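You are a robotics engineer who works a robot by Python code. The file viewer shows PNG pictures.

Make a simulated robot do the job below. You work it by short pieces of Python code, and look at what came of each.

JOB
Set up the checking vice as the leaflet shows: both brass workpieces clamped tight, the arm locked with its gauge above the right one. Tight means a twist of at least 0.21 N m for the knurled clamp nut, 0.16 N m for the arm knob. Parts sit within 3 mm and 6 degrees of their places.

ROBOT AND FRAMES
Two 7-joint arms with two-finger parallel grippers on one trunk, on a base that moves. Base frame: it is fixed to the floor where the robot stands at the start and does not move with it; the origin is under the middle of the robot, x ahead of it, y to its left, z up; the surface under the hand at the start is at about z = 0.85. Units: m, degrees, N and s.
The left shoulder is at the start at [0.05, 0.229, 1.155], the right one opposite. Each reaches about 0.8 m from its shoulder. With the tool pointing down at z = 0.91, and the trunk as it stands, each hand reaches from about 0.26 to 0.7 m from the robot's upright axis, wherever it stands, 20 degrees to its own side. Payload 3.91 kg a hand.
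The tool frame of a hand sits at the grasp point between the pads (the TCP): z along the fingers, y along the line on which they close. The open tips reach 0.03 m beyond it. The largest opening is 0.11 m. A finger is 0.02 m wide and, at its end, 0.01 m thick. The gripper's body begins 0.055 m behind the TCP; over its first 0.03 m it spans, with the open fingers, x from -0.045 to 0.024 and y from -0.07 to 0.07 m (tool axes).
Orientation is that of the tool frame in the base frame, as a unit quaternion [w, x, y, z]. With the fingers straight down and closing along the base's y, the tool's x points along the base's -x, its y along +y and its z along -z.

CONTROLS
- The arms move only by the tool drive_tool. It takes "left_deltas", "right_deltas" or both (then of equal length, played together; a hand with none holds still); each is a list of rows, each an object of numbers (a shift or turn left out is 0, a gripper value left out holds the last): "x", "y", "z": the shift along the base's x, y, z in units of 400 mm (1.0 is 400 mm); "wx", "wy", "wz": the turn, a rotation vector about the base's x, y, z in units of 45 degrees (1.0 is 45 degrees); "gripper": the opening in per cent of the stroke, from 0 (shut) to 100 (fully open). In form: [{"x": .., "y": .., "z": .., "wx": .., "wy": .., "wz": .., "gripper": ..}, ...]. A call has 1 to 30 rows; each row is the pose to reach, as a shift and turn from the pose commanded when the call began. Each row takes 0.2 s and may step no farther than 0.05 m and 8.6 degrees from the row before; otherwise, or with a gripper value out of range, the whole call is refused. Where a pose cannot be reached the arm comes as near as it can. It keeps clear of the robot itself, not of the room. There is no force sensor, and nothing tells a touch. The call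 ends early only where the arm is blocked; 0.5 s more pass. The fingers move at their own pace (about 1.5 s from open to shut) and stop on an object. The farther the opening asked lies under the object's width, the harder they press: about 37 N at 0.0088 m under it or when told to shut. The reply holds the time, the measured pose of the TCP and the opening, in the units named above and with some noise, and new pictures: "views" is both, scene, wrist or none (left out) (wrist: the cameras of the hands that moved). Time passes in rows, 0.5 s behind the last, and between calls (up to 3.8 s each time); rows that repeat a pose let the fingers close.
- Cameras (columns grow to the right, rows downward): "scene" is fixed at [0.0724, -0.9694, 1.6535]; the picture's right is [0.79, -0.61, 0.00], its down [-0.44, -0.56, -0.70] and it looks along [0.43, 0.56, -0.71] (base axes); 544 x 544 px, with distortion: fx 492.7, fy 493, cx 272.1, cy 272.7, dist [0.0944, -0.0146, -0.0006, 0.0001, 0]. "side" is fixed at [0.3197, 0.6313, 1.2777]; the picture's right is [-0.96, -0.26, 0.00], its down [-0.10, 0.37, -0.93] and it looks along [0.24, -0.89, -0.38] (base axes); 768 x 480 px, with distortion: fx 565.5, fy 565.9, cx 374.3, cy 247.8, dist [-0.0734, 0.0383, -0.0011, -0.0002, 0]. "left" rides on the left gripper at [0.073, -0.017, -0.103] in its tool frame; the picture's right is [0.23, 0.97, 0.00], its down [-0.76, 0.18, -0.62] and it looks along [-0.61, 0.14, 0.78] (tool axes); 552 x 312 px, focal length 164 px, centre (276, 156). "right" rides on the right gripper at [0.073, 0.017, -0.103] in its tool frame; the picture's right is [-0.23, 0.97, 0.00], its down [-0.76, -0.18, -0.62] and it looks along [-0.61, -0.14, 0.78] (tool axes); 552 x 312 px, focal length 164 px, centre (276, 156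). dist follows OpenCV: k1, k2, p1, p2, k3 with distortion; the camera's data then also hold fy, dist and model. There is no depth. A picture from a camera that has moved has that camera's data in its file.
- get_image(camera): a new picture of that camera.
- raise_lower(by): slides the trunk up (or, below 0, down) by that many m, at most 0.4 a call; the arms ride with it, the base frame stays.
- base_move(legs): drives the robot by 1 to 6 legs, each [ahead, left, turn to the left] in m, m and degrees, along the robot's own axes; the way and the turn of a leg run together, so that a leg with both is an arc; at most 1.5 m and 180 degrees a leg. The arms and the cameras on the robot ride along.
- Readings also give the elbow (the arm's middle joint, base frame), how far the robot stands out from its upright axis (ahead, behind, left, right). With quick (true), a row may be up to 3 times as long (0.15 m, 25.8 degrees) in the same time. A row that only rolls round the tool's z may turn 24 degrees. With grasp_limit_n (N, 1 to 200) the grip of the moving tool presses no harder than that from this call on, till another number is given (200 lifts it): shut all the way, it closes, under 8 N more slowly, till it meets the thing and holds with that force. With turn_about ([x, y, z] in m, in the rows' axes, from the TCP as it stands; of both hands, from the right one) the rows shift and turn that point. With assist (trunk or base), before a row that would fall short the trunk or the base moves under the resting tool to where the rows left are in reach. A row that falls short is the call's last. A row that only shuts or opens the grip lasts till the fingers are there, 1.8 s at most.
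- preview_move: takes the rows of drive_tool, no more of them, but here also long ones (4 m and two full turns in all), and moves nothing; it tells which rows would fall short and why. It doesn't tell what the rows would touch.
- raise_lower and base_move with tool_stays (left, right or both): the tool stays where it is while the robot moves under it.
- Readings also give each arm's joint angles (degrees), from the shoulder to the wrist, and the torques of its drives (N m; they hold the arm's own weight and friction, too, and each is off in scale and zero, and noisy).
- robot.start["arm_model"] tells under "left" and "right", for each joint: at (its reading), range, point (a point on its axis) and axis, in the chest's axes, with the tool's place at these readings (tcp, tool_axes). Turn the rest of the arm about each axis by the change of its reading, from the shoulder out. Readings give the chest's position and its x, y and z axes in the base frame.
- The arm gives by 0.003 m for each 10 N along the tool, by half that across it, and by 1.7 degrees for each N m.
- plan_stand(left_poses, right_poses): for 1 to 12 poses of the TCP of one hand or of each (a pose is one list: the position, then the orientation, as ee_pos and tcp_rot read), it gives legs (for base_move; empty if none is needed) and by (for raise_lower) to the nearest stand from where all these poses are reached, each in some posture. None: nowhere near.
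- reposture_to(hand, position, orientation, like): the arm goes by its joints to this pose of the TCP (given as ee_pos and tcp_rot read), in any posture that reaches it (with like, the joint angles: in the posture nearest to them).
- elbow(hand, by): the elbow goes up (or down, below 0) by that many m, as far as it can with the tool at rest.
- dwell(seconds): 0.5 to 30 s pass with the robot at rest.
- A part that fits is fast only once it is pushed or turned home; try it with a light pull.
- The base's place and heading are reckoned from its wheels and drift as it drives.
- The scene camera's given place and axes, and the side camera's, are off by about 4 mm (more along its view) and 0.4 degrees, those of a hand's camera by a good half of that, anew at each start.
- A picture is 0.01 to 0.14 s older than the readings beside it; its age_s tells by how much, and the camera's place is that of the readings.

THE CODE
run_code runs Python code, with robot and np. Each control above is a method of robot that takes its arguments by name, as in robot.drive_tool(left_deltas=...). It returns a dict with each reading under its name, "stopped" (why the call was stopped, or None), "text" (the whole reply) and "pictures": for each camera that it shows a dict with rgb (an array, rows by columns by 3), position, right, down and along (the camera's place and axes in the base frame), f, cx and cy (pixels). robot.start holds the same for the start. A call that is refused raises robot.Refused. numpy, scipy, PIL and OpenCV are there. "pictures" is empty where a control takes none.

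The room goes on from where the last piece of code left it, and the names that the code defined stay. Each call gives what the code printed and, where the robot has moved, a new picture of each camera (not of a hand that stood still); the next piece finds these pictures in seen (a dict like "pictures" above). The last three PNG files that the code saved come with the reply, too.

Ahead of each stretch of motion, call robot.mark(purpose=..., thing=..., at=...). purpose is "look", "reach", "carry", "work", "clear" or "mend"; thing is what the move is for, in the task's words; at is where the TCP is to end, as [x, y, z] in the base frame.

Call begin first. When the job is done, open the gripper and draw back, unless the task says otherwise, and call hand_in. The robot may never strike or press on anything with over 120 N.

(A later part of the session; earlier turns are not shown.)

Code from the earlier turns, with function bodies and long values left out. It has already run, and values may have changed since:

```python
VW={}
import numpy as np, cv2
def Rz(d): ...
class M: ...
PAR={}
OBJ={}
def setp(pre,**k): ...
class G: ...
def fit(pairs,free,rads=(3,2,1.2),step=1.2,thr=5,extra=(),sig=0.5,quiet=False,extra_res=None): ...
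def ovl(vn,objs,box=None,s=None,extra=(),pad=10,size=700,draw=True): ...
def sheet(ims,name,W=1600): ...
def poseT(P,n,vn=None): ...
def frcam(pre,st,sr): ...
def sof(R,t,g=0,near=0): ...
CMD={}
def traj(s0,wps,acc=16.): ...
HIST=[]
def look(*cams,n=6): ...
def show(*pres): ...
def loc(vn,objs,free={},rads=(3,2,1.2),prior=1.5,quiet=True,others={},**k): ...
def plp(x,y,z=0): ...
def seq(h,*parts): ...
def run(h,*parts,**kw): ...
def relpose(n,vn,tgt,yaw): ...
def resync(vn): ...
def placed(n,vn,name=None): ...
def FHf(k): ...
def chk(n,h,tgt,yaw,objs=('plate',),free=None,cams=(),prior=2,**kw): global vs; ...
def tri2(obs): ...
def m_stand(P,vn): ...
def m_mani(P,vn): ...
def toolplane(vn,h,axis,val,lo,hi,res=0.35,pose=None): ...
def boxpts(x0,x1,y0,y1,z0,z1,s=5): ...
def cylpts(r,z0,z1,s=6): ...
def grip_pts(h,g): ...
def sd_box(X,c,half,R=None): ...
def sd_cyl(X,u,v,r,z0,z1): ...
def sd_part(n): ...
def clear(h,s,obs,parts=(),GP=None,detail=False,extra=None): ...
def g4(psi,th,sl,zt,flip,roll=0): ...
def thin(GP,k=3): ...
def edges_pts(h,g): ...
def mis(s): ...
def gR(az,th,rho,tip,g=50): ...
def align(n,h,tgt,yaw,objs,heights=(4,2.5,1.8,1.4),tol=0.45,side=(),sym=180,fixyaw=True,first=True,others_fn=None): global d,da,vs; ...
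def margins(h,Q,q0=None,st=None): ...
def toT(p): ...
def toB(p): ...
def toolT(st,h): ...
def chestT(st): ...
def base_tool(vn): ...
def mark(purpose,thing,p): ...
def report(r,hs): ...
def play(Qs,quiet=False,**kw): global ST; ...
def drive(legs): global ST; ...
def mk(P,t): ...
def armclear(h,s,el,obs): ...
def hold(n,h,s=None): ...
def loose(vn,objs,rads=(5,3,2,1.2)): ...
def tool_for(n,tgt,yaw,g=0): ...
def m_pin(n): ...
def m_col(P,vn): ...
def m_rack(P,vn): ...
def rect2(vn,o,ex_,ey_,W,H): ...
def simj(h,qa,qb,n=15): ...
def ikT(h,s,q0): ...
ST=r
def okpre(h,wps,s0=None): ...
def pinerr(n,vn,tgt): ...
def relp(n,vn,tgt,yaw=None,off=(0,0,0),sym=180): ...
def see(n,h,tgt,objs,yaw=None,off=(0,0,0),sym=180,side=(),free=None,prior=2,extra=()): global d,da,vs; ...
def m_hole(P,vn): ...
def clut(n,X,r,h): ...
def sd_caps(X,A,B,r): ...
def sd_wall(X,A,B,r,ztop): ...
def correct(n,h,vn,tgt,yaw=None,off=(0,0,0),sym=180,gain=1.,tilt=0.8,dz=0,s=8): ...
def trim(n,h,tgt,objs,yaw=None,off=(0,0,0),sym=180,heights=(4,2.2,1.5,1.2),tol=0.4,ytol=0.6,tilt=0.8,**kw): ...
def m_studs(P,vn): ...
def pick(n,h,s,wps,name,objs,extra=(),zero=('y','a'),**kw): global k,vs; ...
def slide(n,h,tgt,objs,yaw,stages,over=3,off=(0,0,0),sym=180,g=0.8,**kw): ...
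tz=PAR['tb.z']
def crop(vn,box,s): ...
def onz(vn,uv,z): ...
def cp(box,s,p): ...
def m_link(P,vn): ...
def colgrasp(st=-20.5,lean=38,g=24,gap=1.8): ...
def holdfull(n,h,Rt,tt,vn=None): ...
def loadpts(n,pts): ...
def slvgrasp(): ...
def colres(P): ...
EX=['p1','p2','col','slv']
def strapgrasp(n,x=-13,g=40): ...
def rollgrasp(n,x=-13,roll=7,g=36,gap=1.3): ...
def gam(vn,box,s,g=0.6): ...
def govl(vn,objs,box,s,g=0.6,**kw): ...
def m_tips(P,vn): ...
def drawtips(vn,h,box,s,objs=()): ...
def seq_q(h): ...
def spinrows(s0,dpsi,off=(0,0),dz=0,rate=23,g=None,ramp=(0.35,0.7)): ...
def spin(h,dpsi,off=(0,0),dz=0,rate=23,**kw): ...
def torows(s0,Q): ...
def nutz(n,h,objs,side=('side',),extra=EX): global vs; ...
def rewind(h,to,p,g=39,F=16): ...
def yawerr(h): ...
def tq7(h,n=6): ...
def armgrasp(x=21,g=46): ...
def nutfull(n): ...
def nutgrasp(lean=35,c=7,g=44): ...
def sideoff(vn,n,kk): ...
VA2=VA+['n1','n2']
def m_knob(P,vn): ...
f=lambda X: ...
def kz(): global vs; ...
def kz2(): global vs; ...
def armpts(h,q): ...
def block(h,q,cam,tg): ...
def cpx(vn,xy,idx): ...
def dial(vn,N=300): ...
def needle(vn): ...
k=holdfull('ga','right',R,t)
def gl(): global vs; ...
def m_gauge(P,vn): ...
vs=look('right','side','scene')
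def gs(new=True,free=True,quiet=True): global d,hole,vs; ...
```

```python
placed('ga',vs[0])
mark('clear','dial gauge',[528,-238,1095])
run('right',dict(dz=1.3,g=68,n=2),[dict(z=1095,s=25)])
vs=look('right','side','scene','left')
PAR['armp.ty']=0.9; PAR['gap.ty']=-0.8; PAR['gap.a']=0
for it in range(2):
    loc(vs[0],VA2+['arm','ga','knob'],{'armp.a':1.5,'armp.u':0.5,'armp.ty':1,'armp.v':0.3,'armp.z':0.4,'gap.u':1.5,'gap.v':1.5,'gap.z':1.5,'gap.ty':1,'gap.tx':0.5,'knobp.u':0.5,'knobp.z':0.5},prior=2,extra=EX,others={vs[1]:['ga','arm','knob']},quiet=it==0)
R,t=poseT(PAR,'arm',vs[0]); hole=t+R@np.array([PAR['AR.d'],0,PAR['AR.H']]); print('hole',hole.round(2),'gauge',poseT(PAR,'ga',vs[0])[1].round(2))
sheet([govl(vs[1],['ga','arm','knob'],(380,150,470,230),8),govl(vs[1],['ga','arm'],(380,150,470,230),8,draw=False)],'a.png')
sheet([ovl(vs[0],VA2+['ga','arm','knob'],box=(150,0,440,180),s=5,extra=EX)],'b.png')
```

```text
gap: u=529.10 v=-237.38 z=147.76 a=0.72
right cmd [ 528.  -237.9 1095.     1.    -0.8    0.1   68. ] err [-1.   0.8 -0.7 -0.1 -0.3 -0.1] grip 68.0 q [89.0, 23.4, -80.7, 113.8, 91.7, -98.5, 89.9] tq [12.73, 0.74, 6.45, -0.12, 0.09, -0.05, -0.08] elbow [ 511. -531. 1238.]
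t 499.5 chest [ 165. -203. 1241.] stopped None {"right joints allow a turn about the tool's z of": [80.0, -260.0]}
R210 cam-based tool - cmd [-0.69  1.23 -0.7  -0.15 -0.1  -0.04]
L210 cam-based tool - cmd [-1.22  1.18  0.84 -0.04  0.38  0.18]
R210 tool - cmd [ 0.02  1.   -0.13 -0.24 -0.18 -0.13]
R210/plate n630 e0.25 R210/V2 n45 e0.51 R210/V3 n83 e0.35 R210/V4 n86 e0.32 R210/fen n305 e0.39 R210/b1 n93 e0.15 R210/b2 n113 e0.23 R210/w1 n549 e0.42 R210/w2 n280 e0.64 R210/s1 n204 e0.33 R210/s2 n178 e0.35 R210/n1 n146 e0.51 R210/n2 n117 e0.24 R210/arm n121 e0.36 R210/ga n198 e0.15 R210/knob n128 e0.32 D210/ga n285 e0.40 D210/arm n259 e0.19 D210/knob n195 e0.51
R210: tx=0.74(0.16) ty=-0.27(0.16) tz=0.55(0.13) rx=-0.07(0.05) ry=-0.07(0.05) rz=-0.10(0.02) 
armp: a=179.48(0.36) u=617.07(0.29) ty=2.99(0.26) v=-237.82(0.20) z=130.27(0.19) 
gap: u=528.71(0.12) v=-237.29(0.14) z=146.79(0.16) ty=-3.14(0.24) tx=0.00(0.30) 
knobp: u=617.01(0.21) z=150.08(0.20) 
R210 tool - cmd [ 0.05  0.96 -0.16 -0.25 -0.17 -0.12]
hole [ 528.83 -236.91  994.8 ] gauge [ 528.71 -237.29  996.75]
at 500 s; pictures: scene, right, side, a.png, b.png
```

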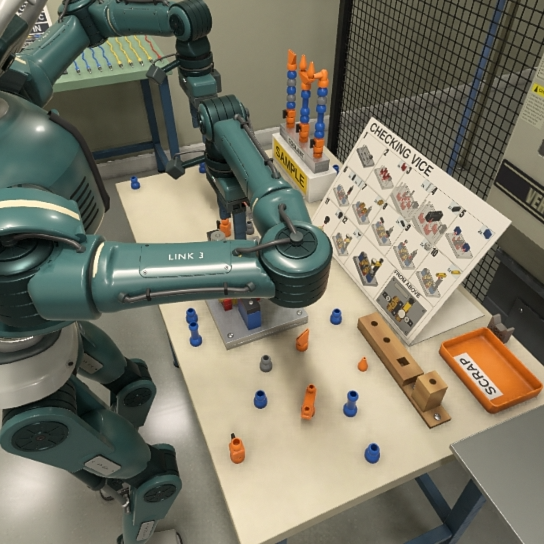

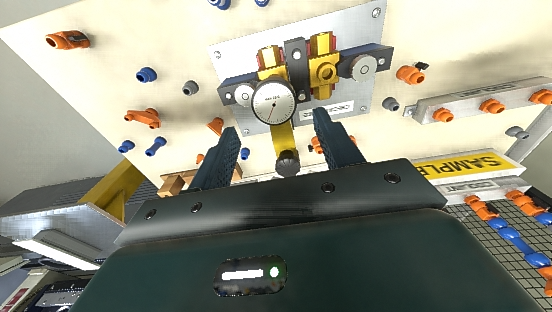

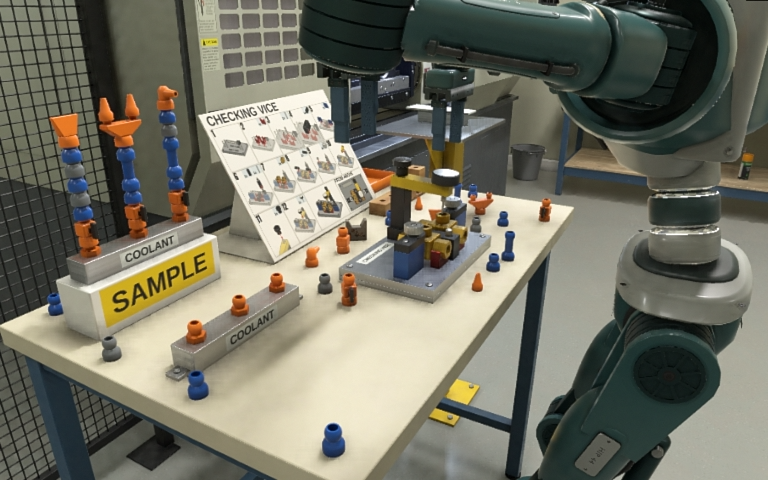

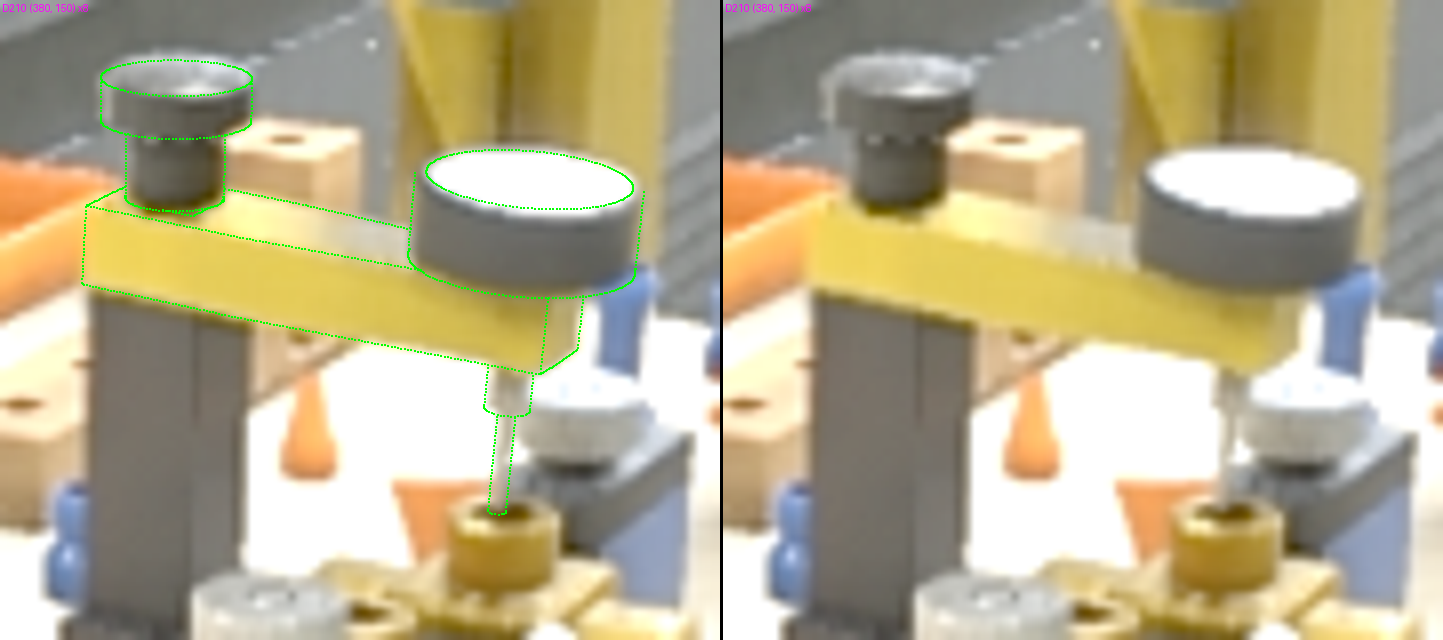

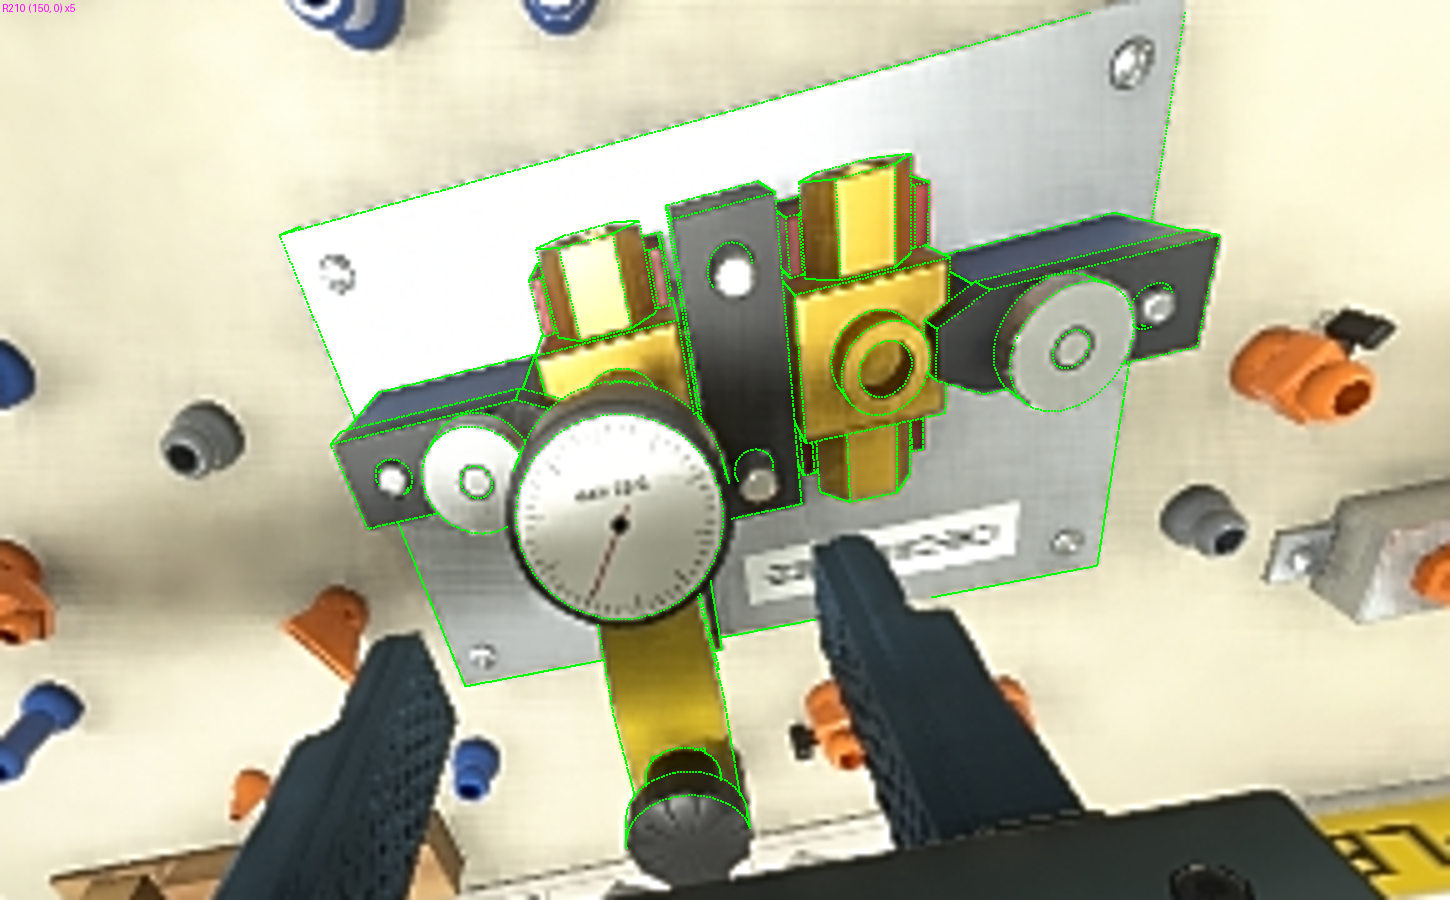

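```python
for w in ('p1p','p2p','colp','slvp','fenp','V1p','b1p','b2p'): show(w)
print({k_:round(float(v_),2) for k_,v_ in PAR.items() if k_.split('.')[0] in ('PL','PIN','PN','SL','SLV','pl','plate')})
print(sorted(set(k_.split('.')[0] for k_ in PAR if not k_[0] in 'LRDS' or not k_[1].isdigit())))
for i,(c_,r_) in enumerate(HIST):
    for h in ('left','right'):
        s=c_[h]
        if np.hypot(s[0]-619,s[1]+238)<75 and r_.get('clock',0)<400 and (i==0 or np.abs(HIST[i-1][0][h]-s).max()>0.01):
            try:
                R,t=toolT(r_,h); e=sof(R,t,0,s[3])[:6]-s[:6]
                print(i,r_.get('clock'),h,np.round(s,1),'err',np.round(e[:3],1),'grip %.1f'%(r_[h+'_grip_width']*1000),r_[h+'_joint torques'][:4])
            except Exception as ex: print(i,ex)
```

```text
p1p: u=561.30 v=-198.55 z=75.32 a=0.06 tx=0.00 ty=0.00
p2p: u=501.30 v=-198.30 z=75.58 a=-0.05 tx=0.00 ty=0.00
colp: u=618.28 v=-238.94 z=145.53 a=-1.10 ty=0.01 tx=0.25
slvp: u=618.57 v=-238.32 z=49.01 a=-0.33 ty=0.19 tx=-0.33
fenp: u=530.82 v=-198.17 z=22.76 a=-0.16
V1p: u=562.70 v=-237.84 z=9.67 a=-90.10
b1p: u=532.09 v=-100.73 z=22.70 a=-89.96
b2p: u=531.60 v=-296.52 z=22.70 a=-90.26
{'pl.u': 531.35, 'pl.v': -198.42, 'pl.z': 872.72, 'pl.a': -0.18, 'pl.cx': 24.87, 'pl.lx': 180.01, 'pl.ly': 279.81, 'pl.h': 22.0, 'pl.hx': 30.1, 'pl.hr': 6.3, 'pl.px': 30.92, 'pl.py': 38.81, 'pl.pw': 17.18, 'pl.pl': 42.96, 'pl.sy': 82.93, 'pl.sr': 4.67, 'pl.sh': 81.59, 'pl.qy': 113.0, 'pl.qr': 4.72, 'pl.qh': 64.21, 'pl.kx': 88.03, 'pl.ky': -38.93, 'pl.kw': 36.99, 'pl.kh': 24.02, 'pl.kq': 16.15, 'SL.w': 29.38, 'SL.H': 80.57, 'SL.q': 17.11, 'pl.pd': 12.5, 'PIN.r': 6.01, 'PIN.L': 65.5, 'PIN.c': 1.9, 'pl.hd': 12.8, 'pl.tl': 20.9, 'pl.tr': 4.84, 'pl.qc': 3.4}
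['AR', 'BL', 'BR', 'COL', 'FE', 'FG', 'FGleft', 'FGright', 'GA', 'KN', 'LK', 'MAN', 'NUT', 'PIN', 'RK', 'SL', 'STD', 'STR', 'V', 'V1', 'V1p', 'V2', 'V2p', 'V3', 'V3p', 'V4', 'V4p', 'arm', 'armp', 'b1', 'b1p', 'b2', 'b2p', 'col', 'colf', 'colp', 'fen', 'fenp', 'ga', 'gap', 'hV1_3', 'hV2_7', 'hV3_17', 'hV4_24', 'harm_171', 'hb1_63', 'hb2_52', 'hcol_73', 'hcol_75', 'hcol_78', 'hfen_45', 'hga_197', 'hga_200', 'hknob_177', 'hlink_194', 'hlink_88', 'hn1_135', 'hn2_153', 'hn2_155', 'hn2_158', 'hp1_33', 'hp2_40', 'hs1_116', 'hs2_126', 'hslv_91', 'hw1_102', 'hw2_110', 'knob', 'knobp', 'left', 'link', 'linkf', 'linkg', 'linkp', 'n1', 'n1p', 'n2', 'n2f', 'n2p', 'p1', 'p1p', 'p2', 'p2p', 'pl', 'right', 's1', 's1p', 's2', 's2p', 'scene', 'side', 'slv', 'slvp', 'tb', 'w1', 'w1p', 'w2', 'w2p']
3 13.5 left [ 561.8 -237.9  927.1  -90.2    0.     0.     0. ] err [0.7 1.  0.7] grip 15.4 [13.45, -0.77, 5.73, 0.31]
4 14.6 left [ 562.5 -237.   906.4  -89.9    0.     0.     0. ] err [-0.5 -0.7  1. ] grip 15.4 [11.77, -0.52, 4.09, -0.25]
5 15.3 left [ 562.5 -237.   901.4  -89.9    0.     0.     0. ] err [-0.6 -0.7  5.9] grip 15.4 [8.45, -0.34, 1.46, -1.88]
6 16.0 left [ 562.5 -237.   909.5  -89.9    0.     0.     0. ] err [-0.4 -0.7 -2.1] grip 15.4 [14.75, -0.43, 6.59, 0.06]
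7 16.7 left [ 562.7 -237.4  907.5  -89.9    0.     0.    34. ] err [-0.1  1.  -0.6] grip 34.3 [12.99, -1.39, 5.26, 0.07]
37 110.1 right [ 561.5 -198.5  960.    90.     0.     0.     0. ] err [ 0.8 -0.3 -1.4] grip 10.4 [13.28, -0.97, 6.75, 1.93]
38 110.8 right [ 561.1 -197.1  952.3   90.     0.     0.     0. ] err [ 1.   0.7 -0.1] grip 10.4 [13.12, -0.88, 6.69, 2.01]
39 111.8 right [ 561.1 -197.1  942.    90.     0.     0.     0. ] err [-0.1 -0.1  0. ] grip 10.4 [12.95, -0.27, 6.6, 1.85]
40 112.7 right [ 561.1 -197.1  928.3   90.     0.     0.     0. ] err [ 0.8 -0.   5.4] grip 10.4 [8.73, -0.26, 2.68, 0.01]
41 113.5 right [ 561.1 -197.1  939.3   90.     0.     0.     0. ] err [-0.5  0.7 -0.4] grip 10.4 [13.32, -0.32, 6.37, 1.81]
42 114.0 right [ 561.1 -197.1  932.3   90.     0.     0.     0. ] err [0.5 0.  0.4] grip 10.4 [11.42, -0.93, 5.08, 1.42]
43 114.7 right [ 561.1 -197.1  933.3   90.     0.     0.    24. ] err [ 0.4  0.1 -0.6] grip 23.9 [13.24, -0.19, 6.32, 2.43]
82 182.2 right [ 620.9 -237.6 1026.8    0.2   -0.1    0.2    0. ] err [1.8 3.1 0.6] grip 0.0 [14.04, 0.15, 6.53, 0.73]
87 193.4 right [ 619.  -262.1  972.2   89.6  -51.9    0.2    0. ] err [-0.7  2.1 -1.8] grip 15.4 [13.42, 2.26, 8.29, 2.65]
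88 194.2 right [ 619.  -262.1  966.2   89.6  -51.9    0.2    0. ] err [ 0.7  0.7 -0.2] grip 15.4 [13.35, 1.4, 8.03, 2.63]
89 194.8 right [ 618.2 -261.8  965.3   89.6  -51.9    0.2    0. ] err [ 1.4  1.1 -0.2] grip 15.4 [12.98, 1.37, 7.9, 3.06]
90 195.4 right [ 617.6 -261.8  964.5   89.6  -51.9    0.2    0. ] err [ 2.   0.5 -1.4] grip 15.4 [12.96, 2.36, 8.1, 2.98]
91 196.1 right [ 617.6 -261.8  957.3   89.6  -51.9    0.2    0. ] err [ 0.5  0.8 -0.4] grip 15.4 [12.75, 2.28, 7.38, 3.58]
92 197.0 right [ 617.6 -261.4  939.7   89.6  -51.9    0.2    0. ] err [0.9 1.9 0.5] grip 15.4 [12.11, 1.11, 6.92, 3.52]
93 197.9 right [ 617.6 -261.4  922.2   89.6  -51.9    0.2    0. ] err [1.  1.3 2.9] grip 15.4 [10.07, 1.88, 4.89, 2.52]
94 198.6 right [ 617.6 -261.4  924.7   89.6  -51.9    0.2   27. ] err [0.  0.7 0.5] grip 26.6 [12.65, 2.34, 6.38, 2.72]
102 214.7 right [ 619.8 -238.  1103.8   -0.2    0.     0.     0. ] err [0.2 1.3 0.2] grip 29.8 [14.49, 0.78, 7.19, 0.13]
103 215.7 right [ 618.7 -239.7 1082.7   -0.2   -0.1    0.2    0. ] err [0.  1.2 0.6] grip 29.8 [14.46, -0.36, 7.0, -0.15]
104 216.4 right [ 618.7 -238.6 1080.    -0.2   -0.1    0.2    0. ] err [-1.2  1.7  0.6] grip 29.8 [14.74, 0.41, 7.07, 0.08]
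105 216.9 right [ 619.3 -239.1 1078.8   -0.2   -0.1    0.2    0. ] err [0.7 2.4 2.1] grip 29.8 [14.54, 0.65, 7.14, -0.16]
106 218.0 right [ 619.3 -239.1 1070.3   -0.2   -0.1    0.2    0. ] err [0.5 0.2 1.9] grip 29.8 [14.31, 0.11, 7.07, 0.1]
107 219.8 right [ 619.3 -238.6 1023.2   -0.2   -0.1    0.2    0. ] err [-0.5  0.9  0.6] grip 29.8 [14.73, 0.3, 7.09, 0.54]
108 221.5 right [ 619.3 -237.8  976.3   -0.2   -0.1    0.2    0. ] err [-0.7  1.2  5.6] grip 29.8 [12.14, 0.12, 4.64, 0.84]
109 222.2 right [ 619.3 -237.8  979.8   -0.2   -0.1    0.2   42. ] err [-0.6  0.7  0.2] grip 41.9 [14.37, 0.84, 6.83, 1.24]
at 500 s; pictures: none, as the robot has not moved
```

```python
vs=look('right','side','scene','left',n=10); Rv,D,S,Lv=vs
print(ST['clock'])
fr={'armp.a':1.5,'armp.u':0.7,'armp.ty':2,'armp.v':0.3,'armp.z':0.7,'gap.u':1.5,'gap.v':1.5,'gap.z':1.5,'gap.ty':2,'gap.tx':0.5,'knobp.u':0.7,'knobp.v':0.5,'knobp.z':0.7,'knobp.ty':1,'slvp.u':0.5,'slvp.ty':0.7,'slvp.z':0.5}
for it in range(2):
    fit({Rv:VA2+['arm','ga','knob'],D:['ga','arm','knob','slv'],Lv:['plate','w1','s1','n1','fen','arm','knob','slv','b1']},{**frcam(Rv,2,.1),**frcam(Lv,2,.1),**fr},extra=EX+VA2,quiet=it==0)
R,t=poseT(PAR,'arm',Rv); hole=t+R@np.array([PAR['AR.d'],0,PAR['AR.H']]); Rg,tg_=poseT(PAR,'ga',Rv)
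print('hole',hole.round(2),'gauge',tg_.round(2),'tip',(tg_-Rg[:,2]*PAR['GA.L2']).round(2),'boss top',tz+PAR['w2p.z']+PAR['BR.Hb'],'bore r',PAR['BR.r'])
sheet([govl(v_,['arm'],(380,150,470,230),8,draw=False) for v_ in ('D193',D)],'a.png')
sheet([crop(D,(420,165,470,230),12),crop(Lv,(30,0,170,120),7)],'b.png')
sheet([crop(v_,(385,152,425,200),12) for v_ in ('D208','D209',D)],'c.png')
```

```text
R211 cam-based tool - cmd [-0.69  1.23 -0.7  -0.15 -0.1  -0.04]
L211 cam-based tool - cmd [-1.22  1.18  0.84 -0.04  0.38  0.18]
499.5
Traceback (most recent call last):
  File "code231", line 5, in <module>
    fit({Rv:VA2+['arm','ga','knob'],D:['ga','arm','knob','slv'],Lv:['plate','w1','s1','n1','fen','arm','knob','slv','b1']},{**frcam(Rv,2,.1),**frcam(Lv,2,.1),**fr},extra=EX+VA2,quiet=it==0)
                                                                                                                              ~~~~~^^^^^^^^^
  File "code16", line 17, in frcam
    def frcam(pre,st,sr): return {**fr(pre,'tx ty tz',st,0.),**fr(pre,'rx ry rz',sr,0.)}
                                    ~~^^^^^^^^^^^^^^^^^^^^^^
TypeError: 'dict' object is not callable
at 500 s; pictures: none, as the robot has not moved
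```

```python
FREE=fr
def fr(pre,names,sig,mu=None): return {pre+'.'+n_:(sig if mu is None else (sig,mu)) for n_ in names.split()}
for it in range(2):
    fit({Rv:VA2+['arm','ga','knob'],D:['ga','arm','knob','slv'],Lv:['plate','w1','s1','n1','fen','arm','knob','slv','b1']},{**frcam(Rv,2,.1),**frcam(Lv,2,.1),**FREE},extra=EX+VA2,quiet=it==0)
R,t=poseT(PAR,'arm',Rv); hole=t+R@np.array([PAR['AR.d'],0,PAR['AR.H']]); Rg,tg_=poseT(PAR,'ga',Rv)
print('hole',hole.round(2),'gauge',tg_.round(2),'tip',(tg_-Rg[:,2]*PAR['GA.L2']).round(2),'boss top',tz+PAR['w2p.z']+PAR['BR.Hb'],'bore r',PAR['BR.r'])
sheet([govl(v_,['arm'],(380,150,470,230),8,draw=False) for v_ in ('D193',D)],'a.png')
sheet([crop(D,(420,165,470,230),11),crop(Lv,(30,0,170,120),6)],'b.png')
sheet([crop(v_,(385,152,425,200),12) for v_ in ('D208','D209',D)],'c.png')
```

```text
R211/plate n630 e0.25 R211/V2 n45 e0.50 R211/V3 n83 e0.36 R211/V4 n86 e0.33 R211/fen n305 e0.39 R211/b1 n93 e0.15 R211/b2 n113 e0.23 R211/w1 n550 e0.42 R211/w2 n280 e0.65 R211/s1 n204 e0.34 R211/s2 n178 e0.35 R211/n1 n147 e0.53 R211/n2 n117 e0.26 R211/arm n162 e0.43 R211/ga n198 e0.15 R211/knob n126 e0.27 D211/ga n283 e0.41 D211/arm n254 e0.23 D211/knob n195 e0.49 D211/slv n182 e0.15 L211/plate n446 e0.21 L211/w1 n413 e0.52 L211/s1 n190 e0.41 L211/n1 n136 e0.40 L211/fen n100 e0.24 L211/arm n234 e0.44 L211/knob n177 e0.31 L211/slv n177 e0.33 L211/b1 n162 e0.25
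R211: tx=0.72(0.16) ty=-0.24(0.17) tz=0.58(0.13) rx=-0.08(0.05) ry=-0.08(0.05) rz=-0.10(0.02) 
L211: tx=-0.29(0.27) ty=-0.54(0.27) tz=1.01(0.29) rx=-0.10(0.06) ry=0.04(0.06) rz=0.04(0.04) 
armp: a=180.11(0.24) u=617.57(0.23) ty=3.39(0.25) v=-237.66(0.16) z=130.47(0.19) 
gap: u=528.71(0.12) v=-237.28(0.15) z=146.80(0.16) ty=-3.18(0.25) tx=-0.00(0.30) 
knobp: u=617.34(0.20) v=-237.74(0.18) z=150.34(0.18) ty=-1.16(0.34) 
slvp: u=618.81(0.21) ty=-0.90(0.25) z=49.00(0.28) 
hole [ 529.23 -237.72  994.4 ] gauge [ 528.71 -237.28  996.76] tip [ 532.03 -237.28  936.95] boss top 935.8598066694382 bore r 7.4589943146443485
at 500 s; pictures: a.png, b.png, c.png
```

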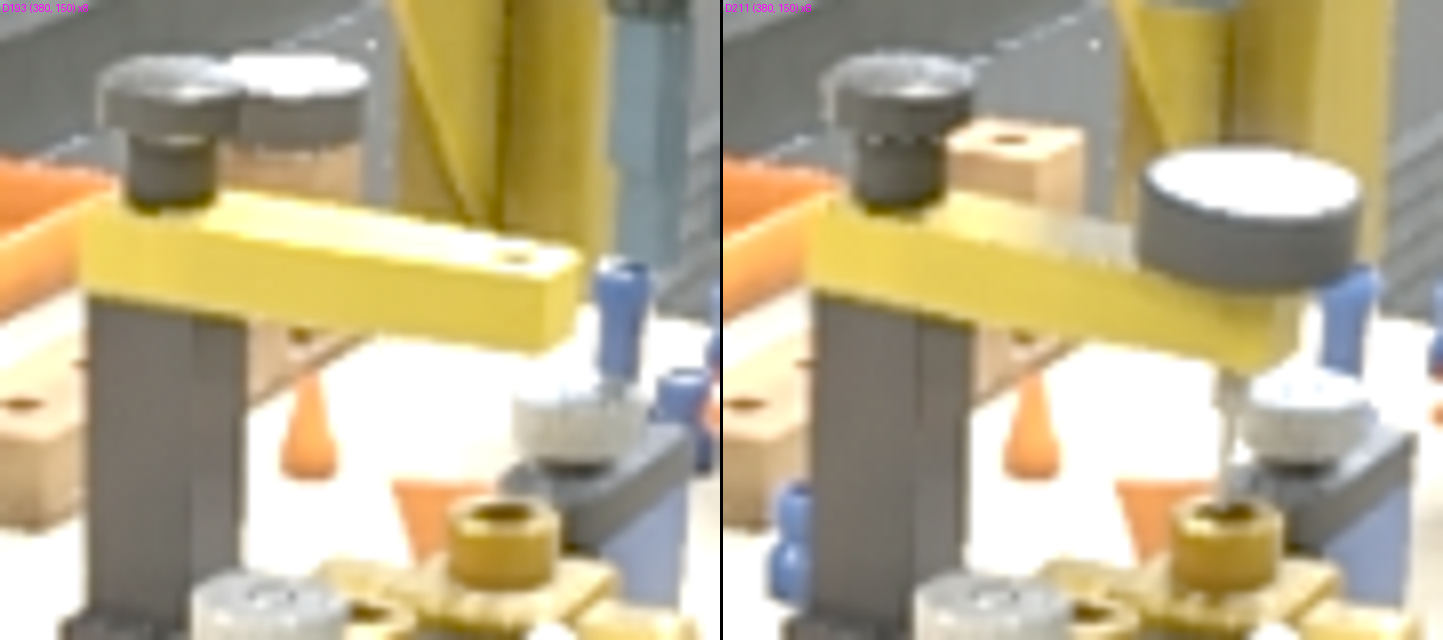

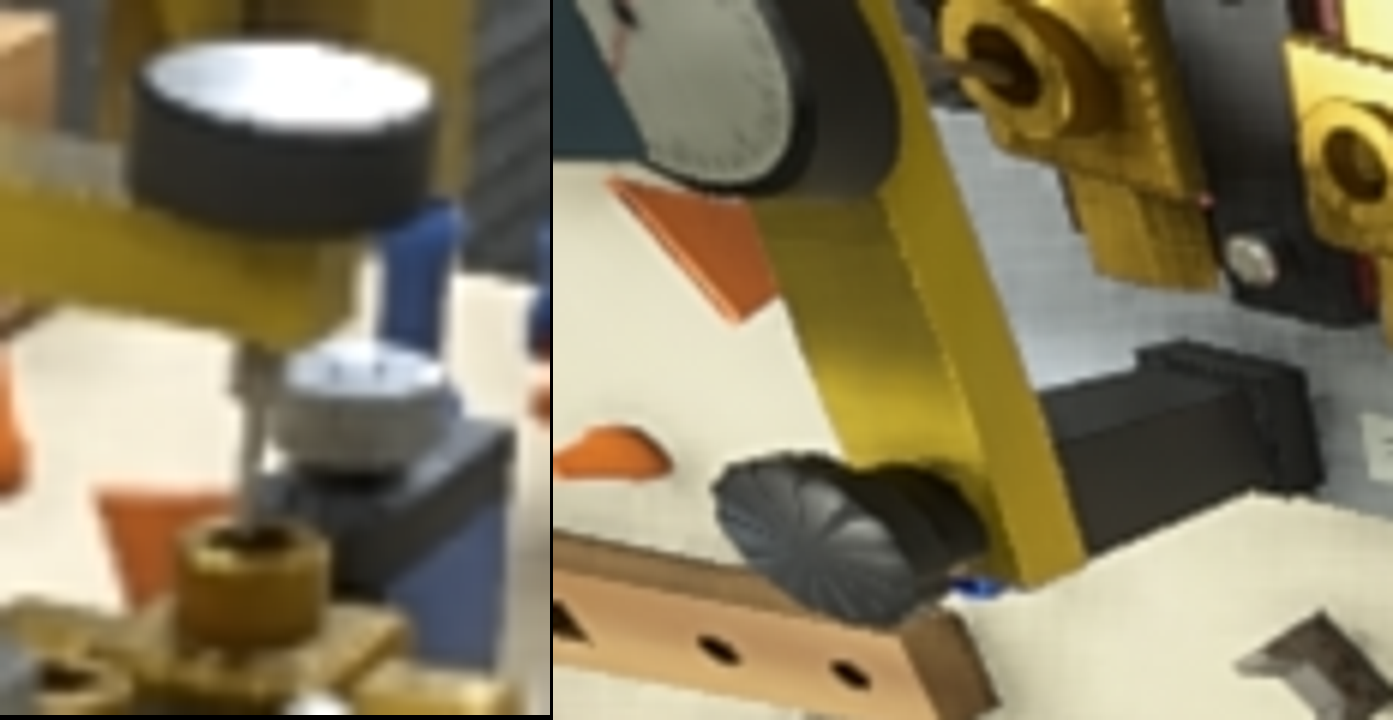

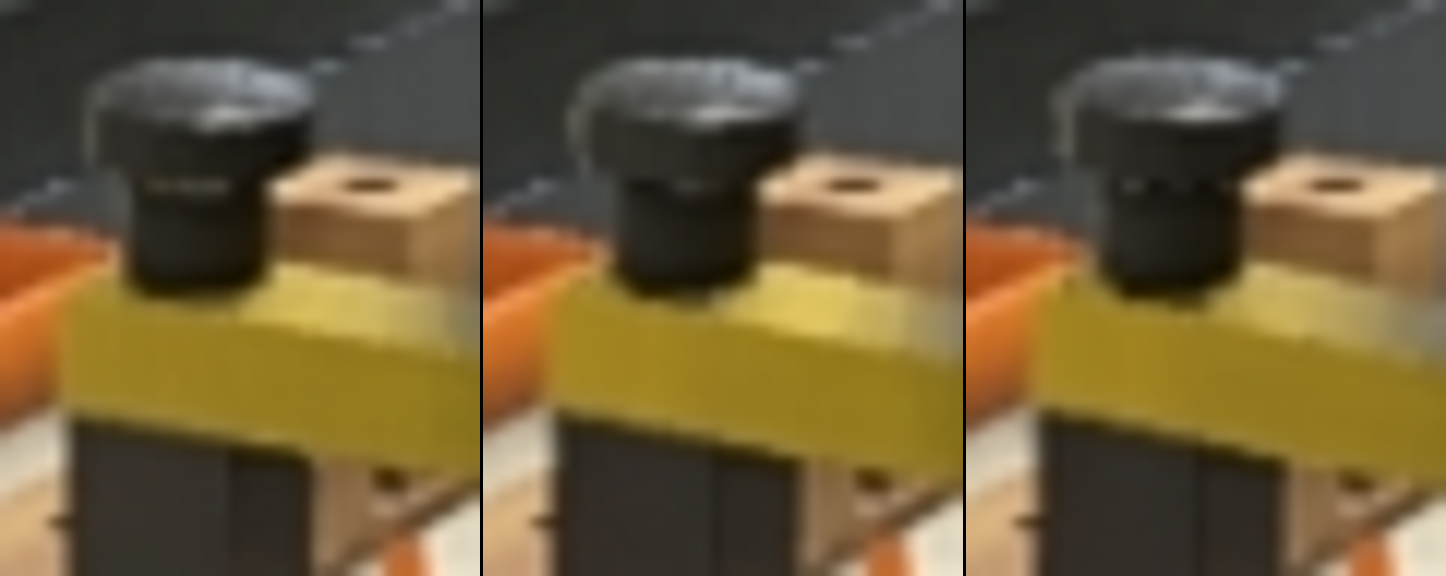

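```python
sv=dict(PAR)
def m_post(P,vn):
    p=G(P,'RK'); m=M(); m.box(0,p.gy,p.gw,p.gw,p.b,p.gH,bottom=False); m.circle((0,p.gy,p.gH),p.gr); return m.at(Rz(p.a),[p.u,p.v,P.get('tb.z')])
OBJ['post']=m_post; PAR['RK.gr']=5.6
fit({'R202':['post'],'S202':['post'],'S211':['post'],'D211':['post'],'D202':['post']},{'RK.gH':2,'RK.gw':0.5,'RK.gr':0.5,'RK.gy':0.5},extra=['ga','arm','knob'])
print('gauge z in the rack was 71.1 .. 71.8')
sheet([govl('R202',['post'],(245,62,305,112),11),govl('S211',['post'],(410,365,455,420),10),govl('D211',['post'],(402,160,432,182),16)],'a.png')
# the leaflet's last pictures
best=[]
print([v_ for v_ in VW if v_[0] in 'LR' and v_[1:].isdigit()][-5:])
```

```text
R202/post n232 e0.38 S202/post n273 e0.15 S211/post n281 e0.14 D211/post n150 e0.28 D202/post n147 e0.29
RK: gH=69.16(0.13) gw=35.66(0.11) gr=5.55(0.12) gy=-88.83(0.07) 
gauge z in the rack was 71.1 .. 71.8
['R209', 'R210', 'L210', 'R211', 'L211']
at 500 s; pictures: a.png
```

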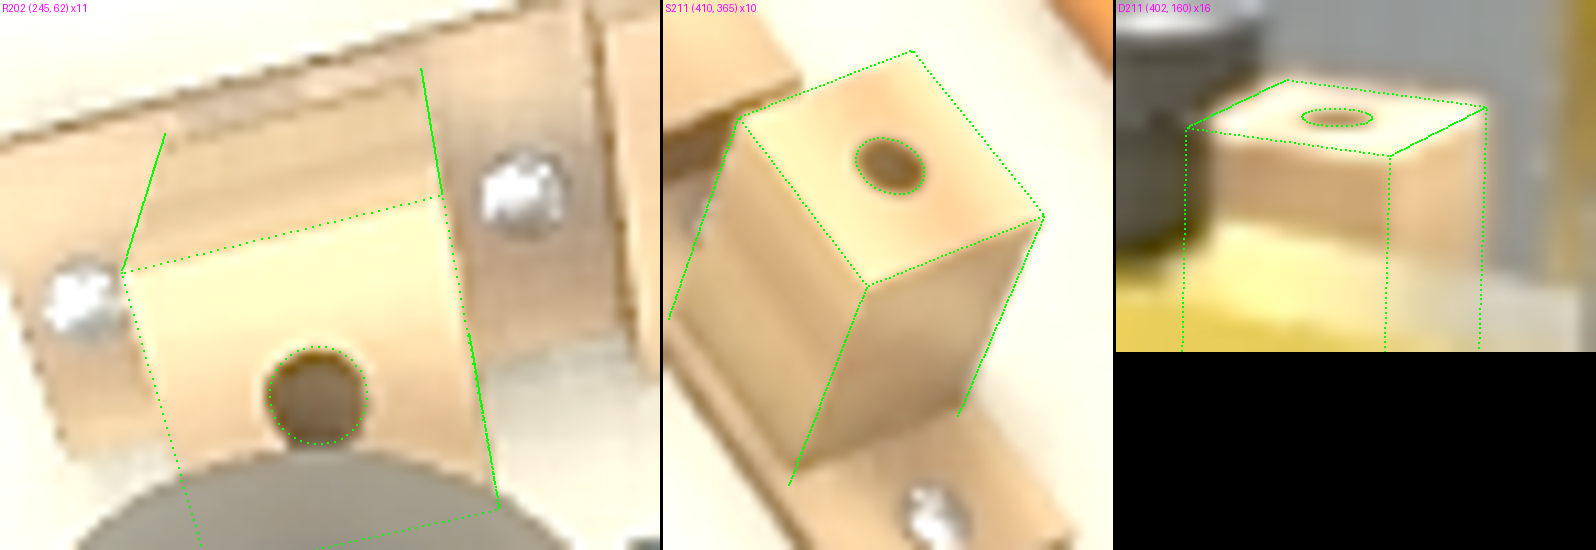

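```python
def ms(cams=('right','side'),quiet=True):
    global vs
    vs=look(*cams); Rv_,D_=vs[:2]
    F_={'armp.a':1.5,'armp.u':0.7,'armp.ty':2,'armp.v':0.3,'armp.z':0.7,'gap.u':1.5,'gap.v':1.5,'gap.z':2,'gap.ty':2,'knobp.u':0.7,'knobp.z':0.7}
    for it in range(2):
        fit({Rv_:VA2+['arm','ga','knob'],D_:['ga','arm','knob']},{**frcam(Rv_,2,.1),**F_},extra=EX+VA2,quiet=quiet or it==0)
    R,t=poseT(PAR,'arm',Rv_); hole=t+R@np.array([PAR['AR.d'],0,PAR['AR.H']]); Rg,tg_=poseT(PAR,'ga',Rv_)
    print('t %.1f arm droop %.2f yaw %.2f base (%.2f,%.2f,%.2f) hole %s | gauge %s tilt %.2f | knob u %.2f z %.2f'%(ST['clock'],PAR['armp.ty'],PAR['armp.a'],*t,hole.round(2),tg_.round(2),PAR['gap.ty'],PAR['knobp.u'],tz+PAR['knobp.z']))
wps=[dict(u=617.6,v=-238.6,z=1085,ty=0.1,tx=0.1,r=8,s=18),dict(z=1061,s=6)]
assert okpre('right',wps)
Q=traj(CMD['right'],wps); Q[:,6]=0; print(len(Q))
mark('work','column, pressed home by the arm knob',[618,-238,1062])
play({'right':Q})
ms()
sheet([drawtips(vs[1],'right',(380,140,470,230),8,['arm','knob','ga']),govl(vs[0],['arm','ga','knob'],(200,0,350,170),4.5)],'a.png')
```

```text
preview: every row is in reach | my margin 23 err 0.0 end q [ 99.  20. -99.  94.  98. -83.  72.]
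9
right cmd [ 617.6 -238.6 1061.     1.     0.1    0.1    0. ] err [ 0.3  1.3  1.6 -0.   0.   0.1] grip 0.1 q [86.9, 20.5, -83.9, 93.7, 87.6, -94.9, 72.4] tq [12.7, 0.75, 5.6, 0.38, 0.03, 0.19, -0.01] elbow [ 514. -516. 1223.]
t 501.6 chest [ 164. -202. 1239.] stopped None {"right joints allow a turn about the tool's z of": [100.0, -240.0]}
R212 cam-based tool - cmd [ 0.69  1.46  1.28 -0.09  0.1   0.21]
t 501.6 arm droop 2.80 yaw 179.76 base (617.22,-238.09,980.05) hole [ 529.03 -237.61  994.91] | gauge [ 528.85 -237.47  996.88] tilt -3.07 | knob u 616.68 z 1000.28
at 502 s; pictures: scene, right, side, a.png
```

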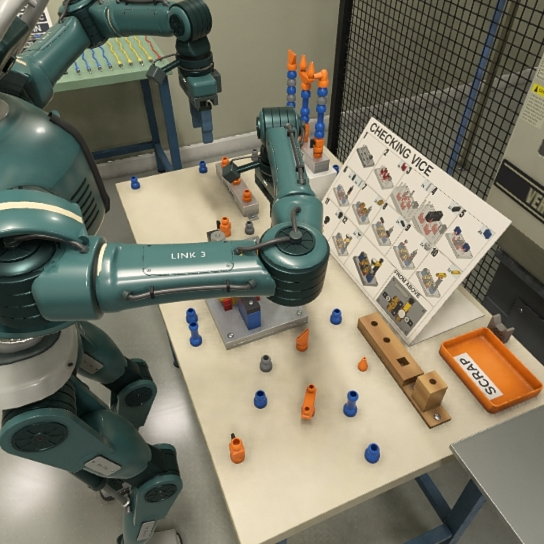

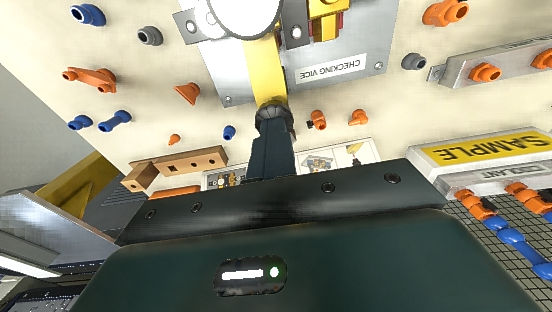

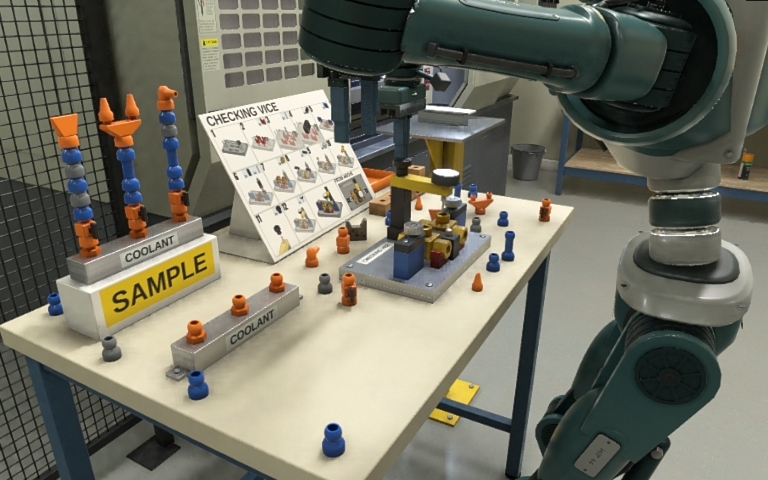

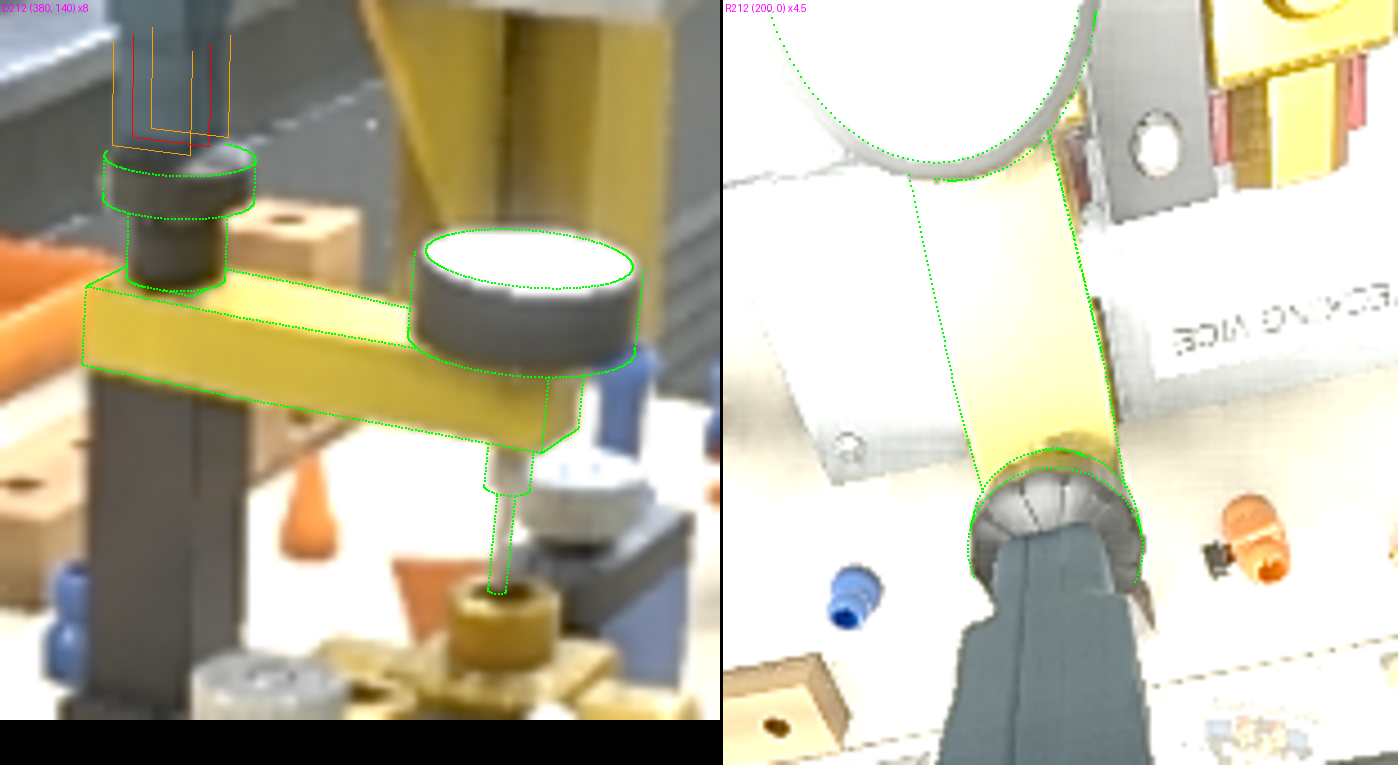

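```python
run('right',[dict(dz=-9,s=3)])
ms()
sheet([drawtips(vs[1],'right',(380,140,470,230),8,['arm','knob','ga']),govl(vs[0],['arm','ga','knob'],(200,0,350,170),4.5)],'a.png')
```

```text
right cmd [ 617.6 -238.6 1052.     1.     0.1    0.1    0. ] err [ 1.5  1.6  9.4 -0.1 -0.6  0.2] grip 0.1 q [86.7, 20.6, -84.0, 93.9, 86.9, -94.6, 72.5] tq [6.74, 0.08, 0.64, 0.55, 0.5, 0.03, 0.04] elbow [ 515. -518. 1226.]
t 502.8 chest [ 164. -201. 1240.] stopped None {"right joints allow a turn about the tool's z of": [100.0, -240.0]}
R213 cam-based tool - cmd [ 1.41  1.83  9.5  -0.11 -0.57  0.25]
t 502.8 arm droop 0.95 yaw 179.61 base (616.96,-238.21,979.54) hole [ 529.3  -237.51  997.25] | gauge [ 529.55 -237.52  999.42] tilt -1.99 | knob u 617.17 z 999.43
at 503 s; pictures: scene, side, a.png
```

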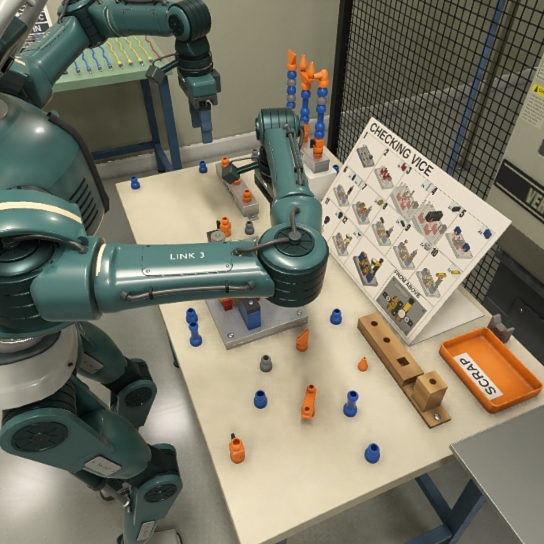

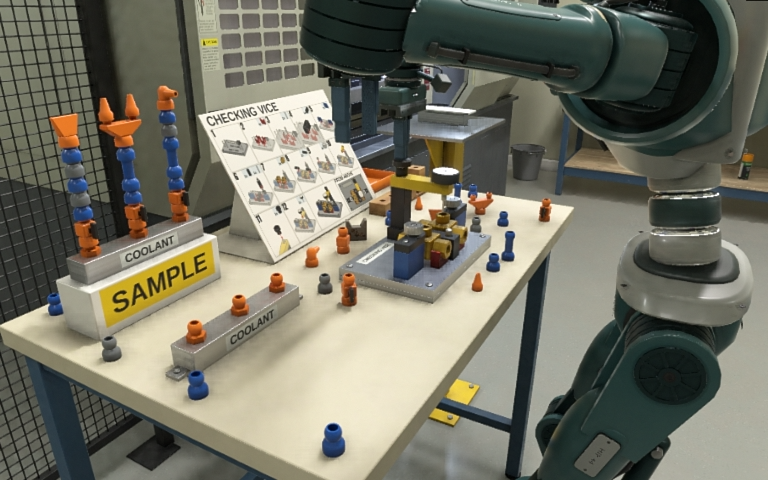

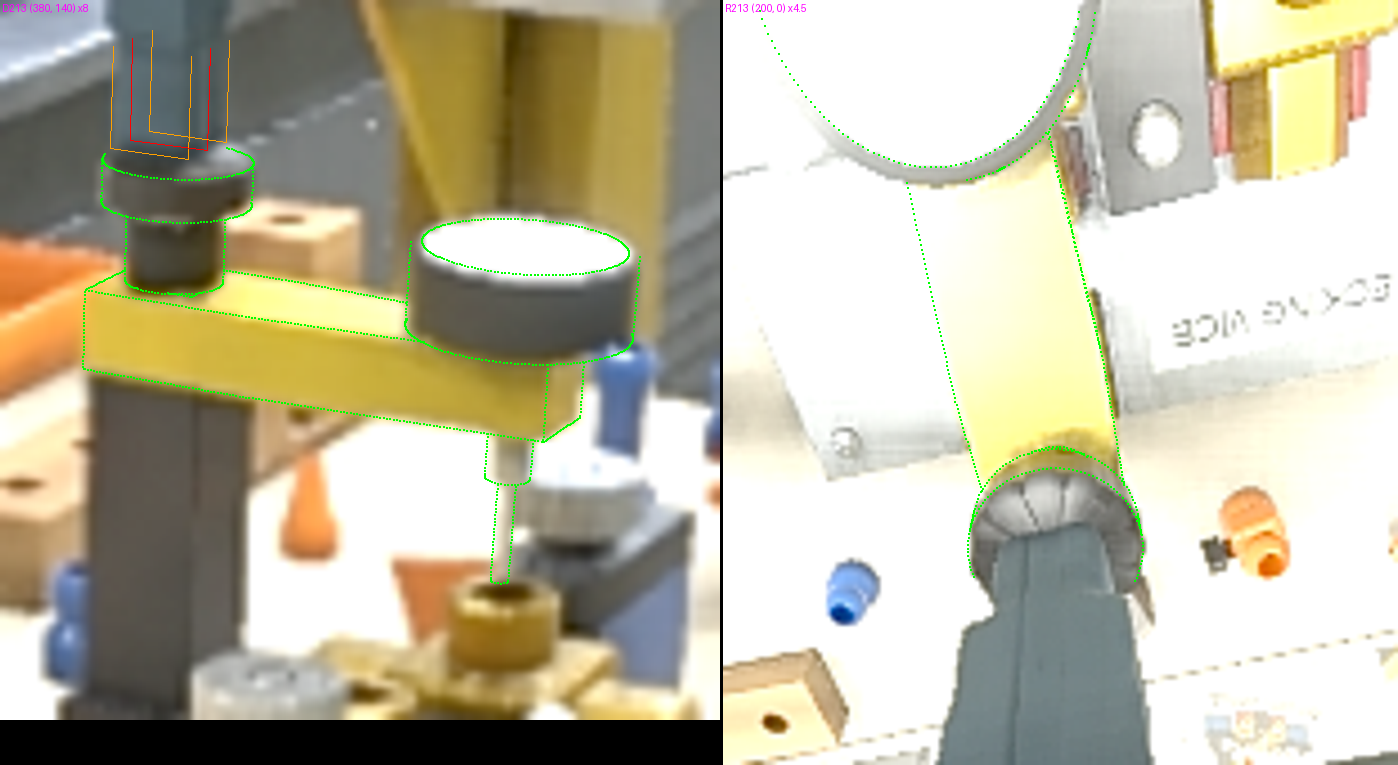

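```python
mark('clear','arm knob',[617.6,-238.6,1080])
run('right',[dict(dz=12,s=2.5,vc=2.5),dict(z=1080,s=10)])
ms()
sheet([govl(vs[1],['arm','knob','ga'],(380,140,470,230),8),govl(vs[0],['arm','ga','knob'],(200,0,350,170),4.5)],'a.png')
```

```text
right cmd [ 617.6 -238.6 1080.     1.     0.1    0.1    0. ] err [1.1 0.7 1.1 0.1 0.1 0.2] grip 0.1 q [88.3, 20.5, -82.4, 93.6, 89.0, -96.9, 72.4] tq [14.51, 0.75, 6.9, 0.1, 0.08, -0.05, 0.0] elbow [ 517. -519. 1233.]
t 504.6 chest [ 165. -201. 1240.] stopped None {"right joints allow a turn about the tool's z of": [100.0, -240.0]}
R214 cam-based tool - cmd [ 0.66  0.76  0.69 -0.06  0.16  0.2 ]
t 504.6 arm droop 2.86 yaw 179.55 base (617.10,-238.21,980.05) hole [ 528.9  -237.4   994.82] | gauge [ 530.04 -239.91  996.11] tilt -2.63 | knob u 616.80 z 1000.75
at 505 s; pictures: scene, right, side, a.png
```

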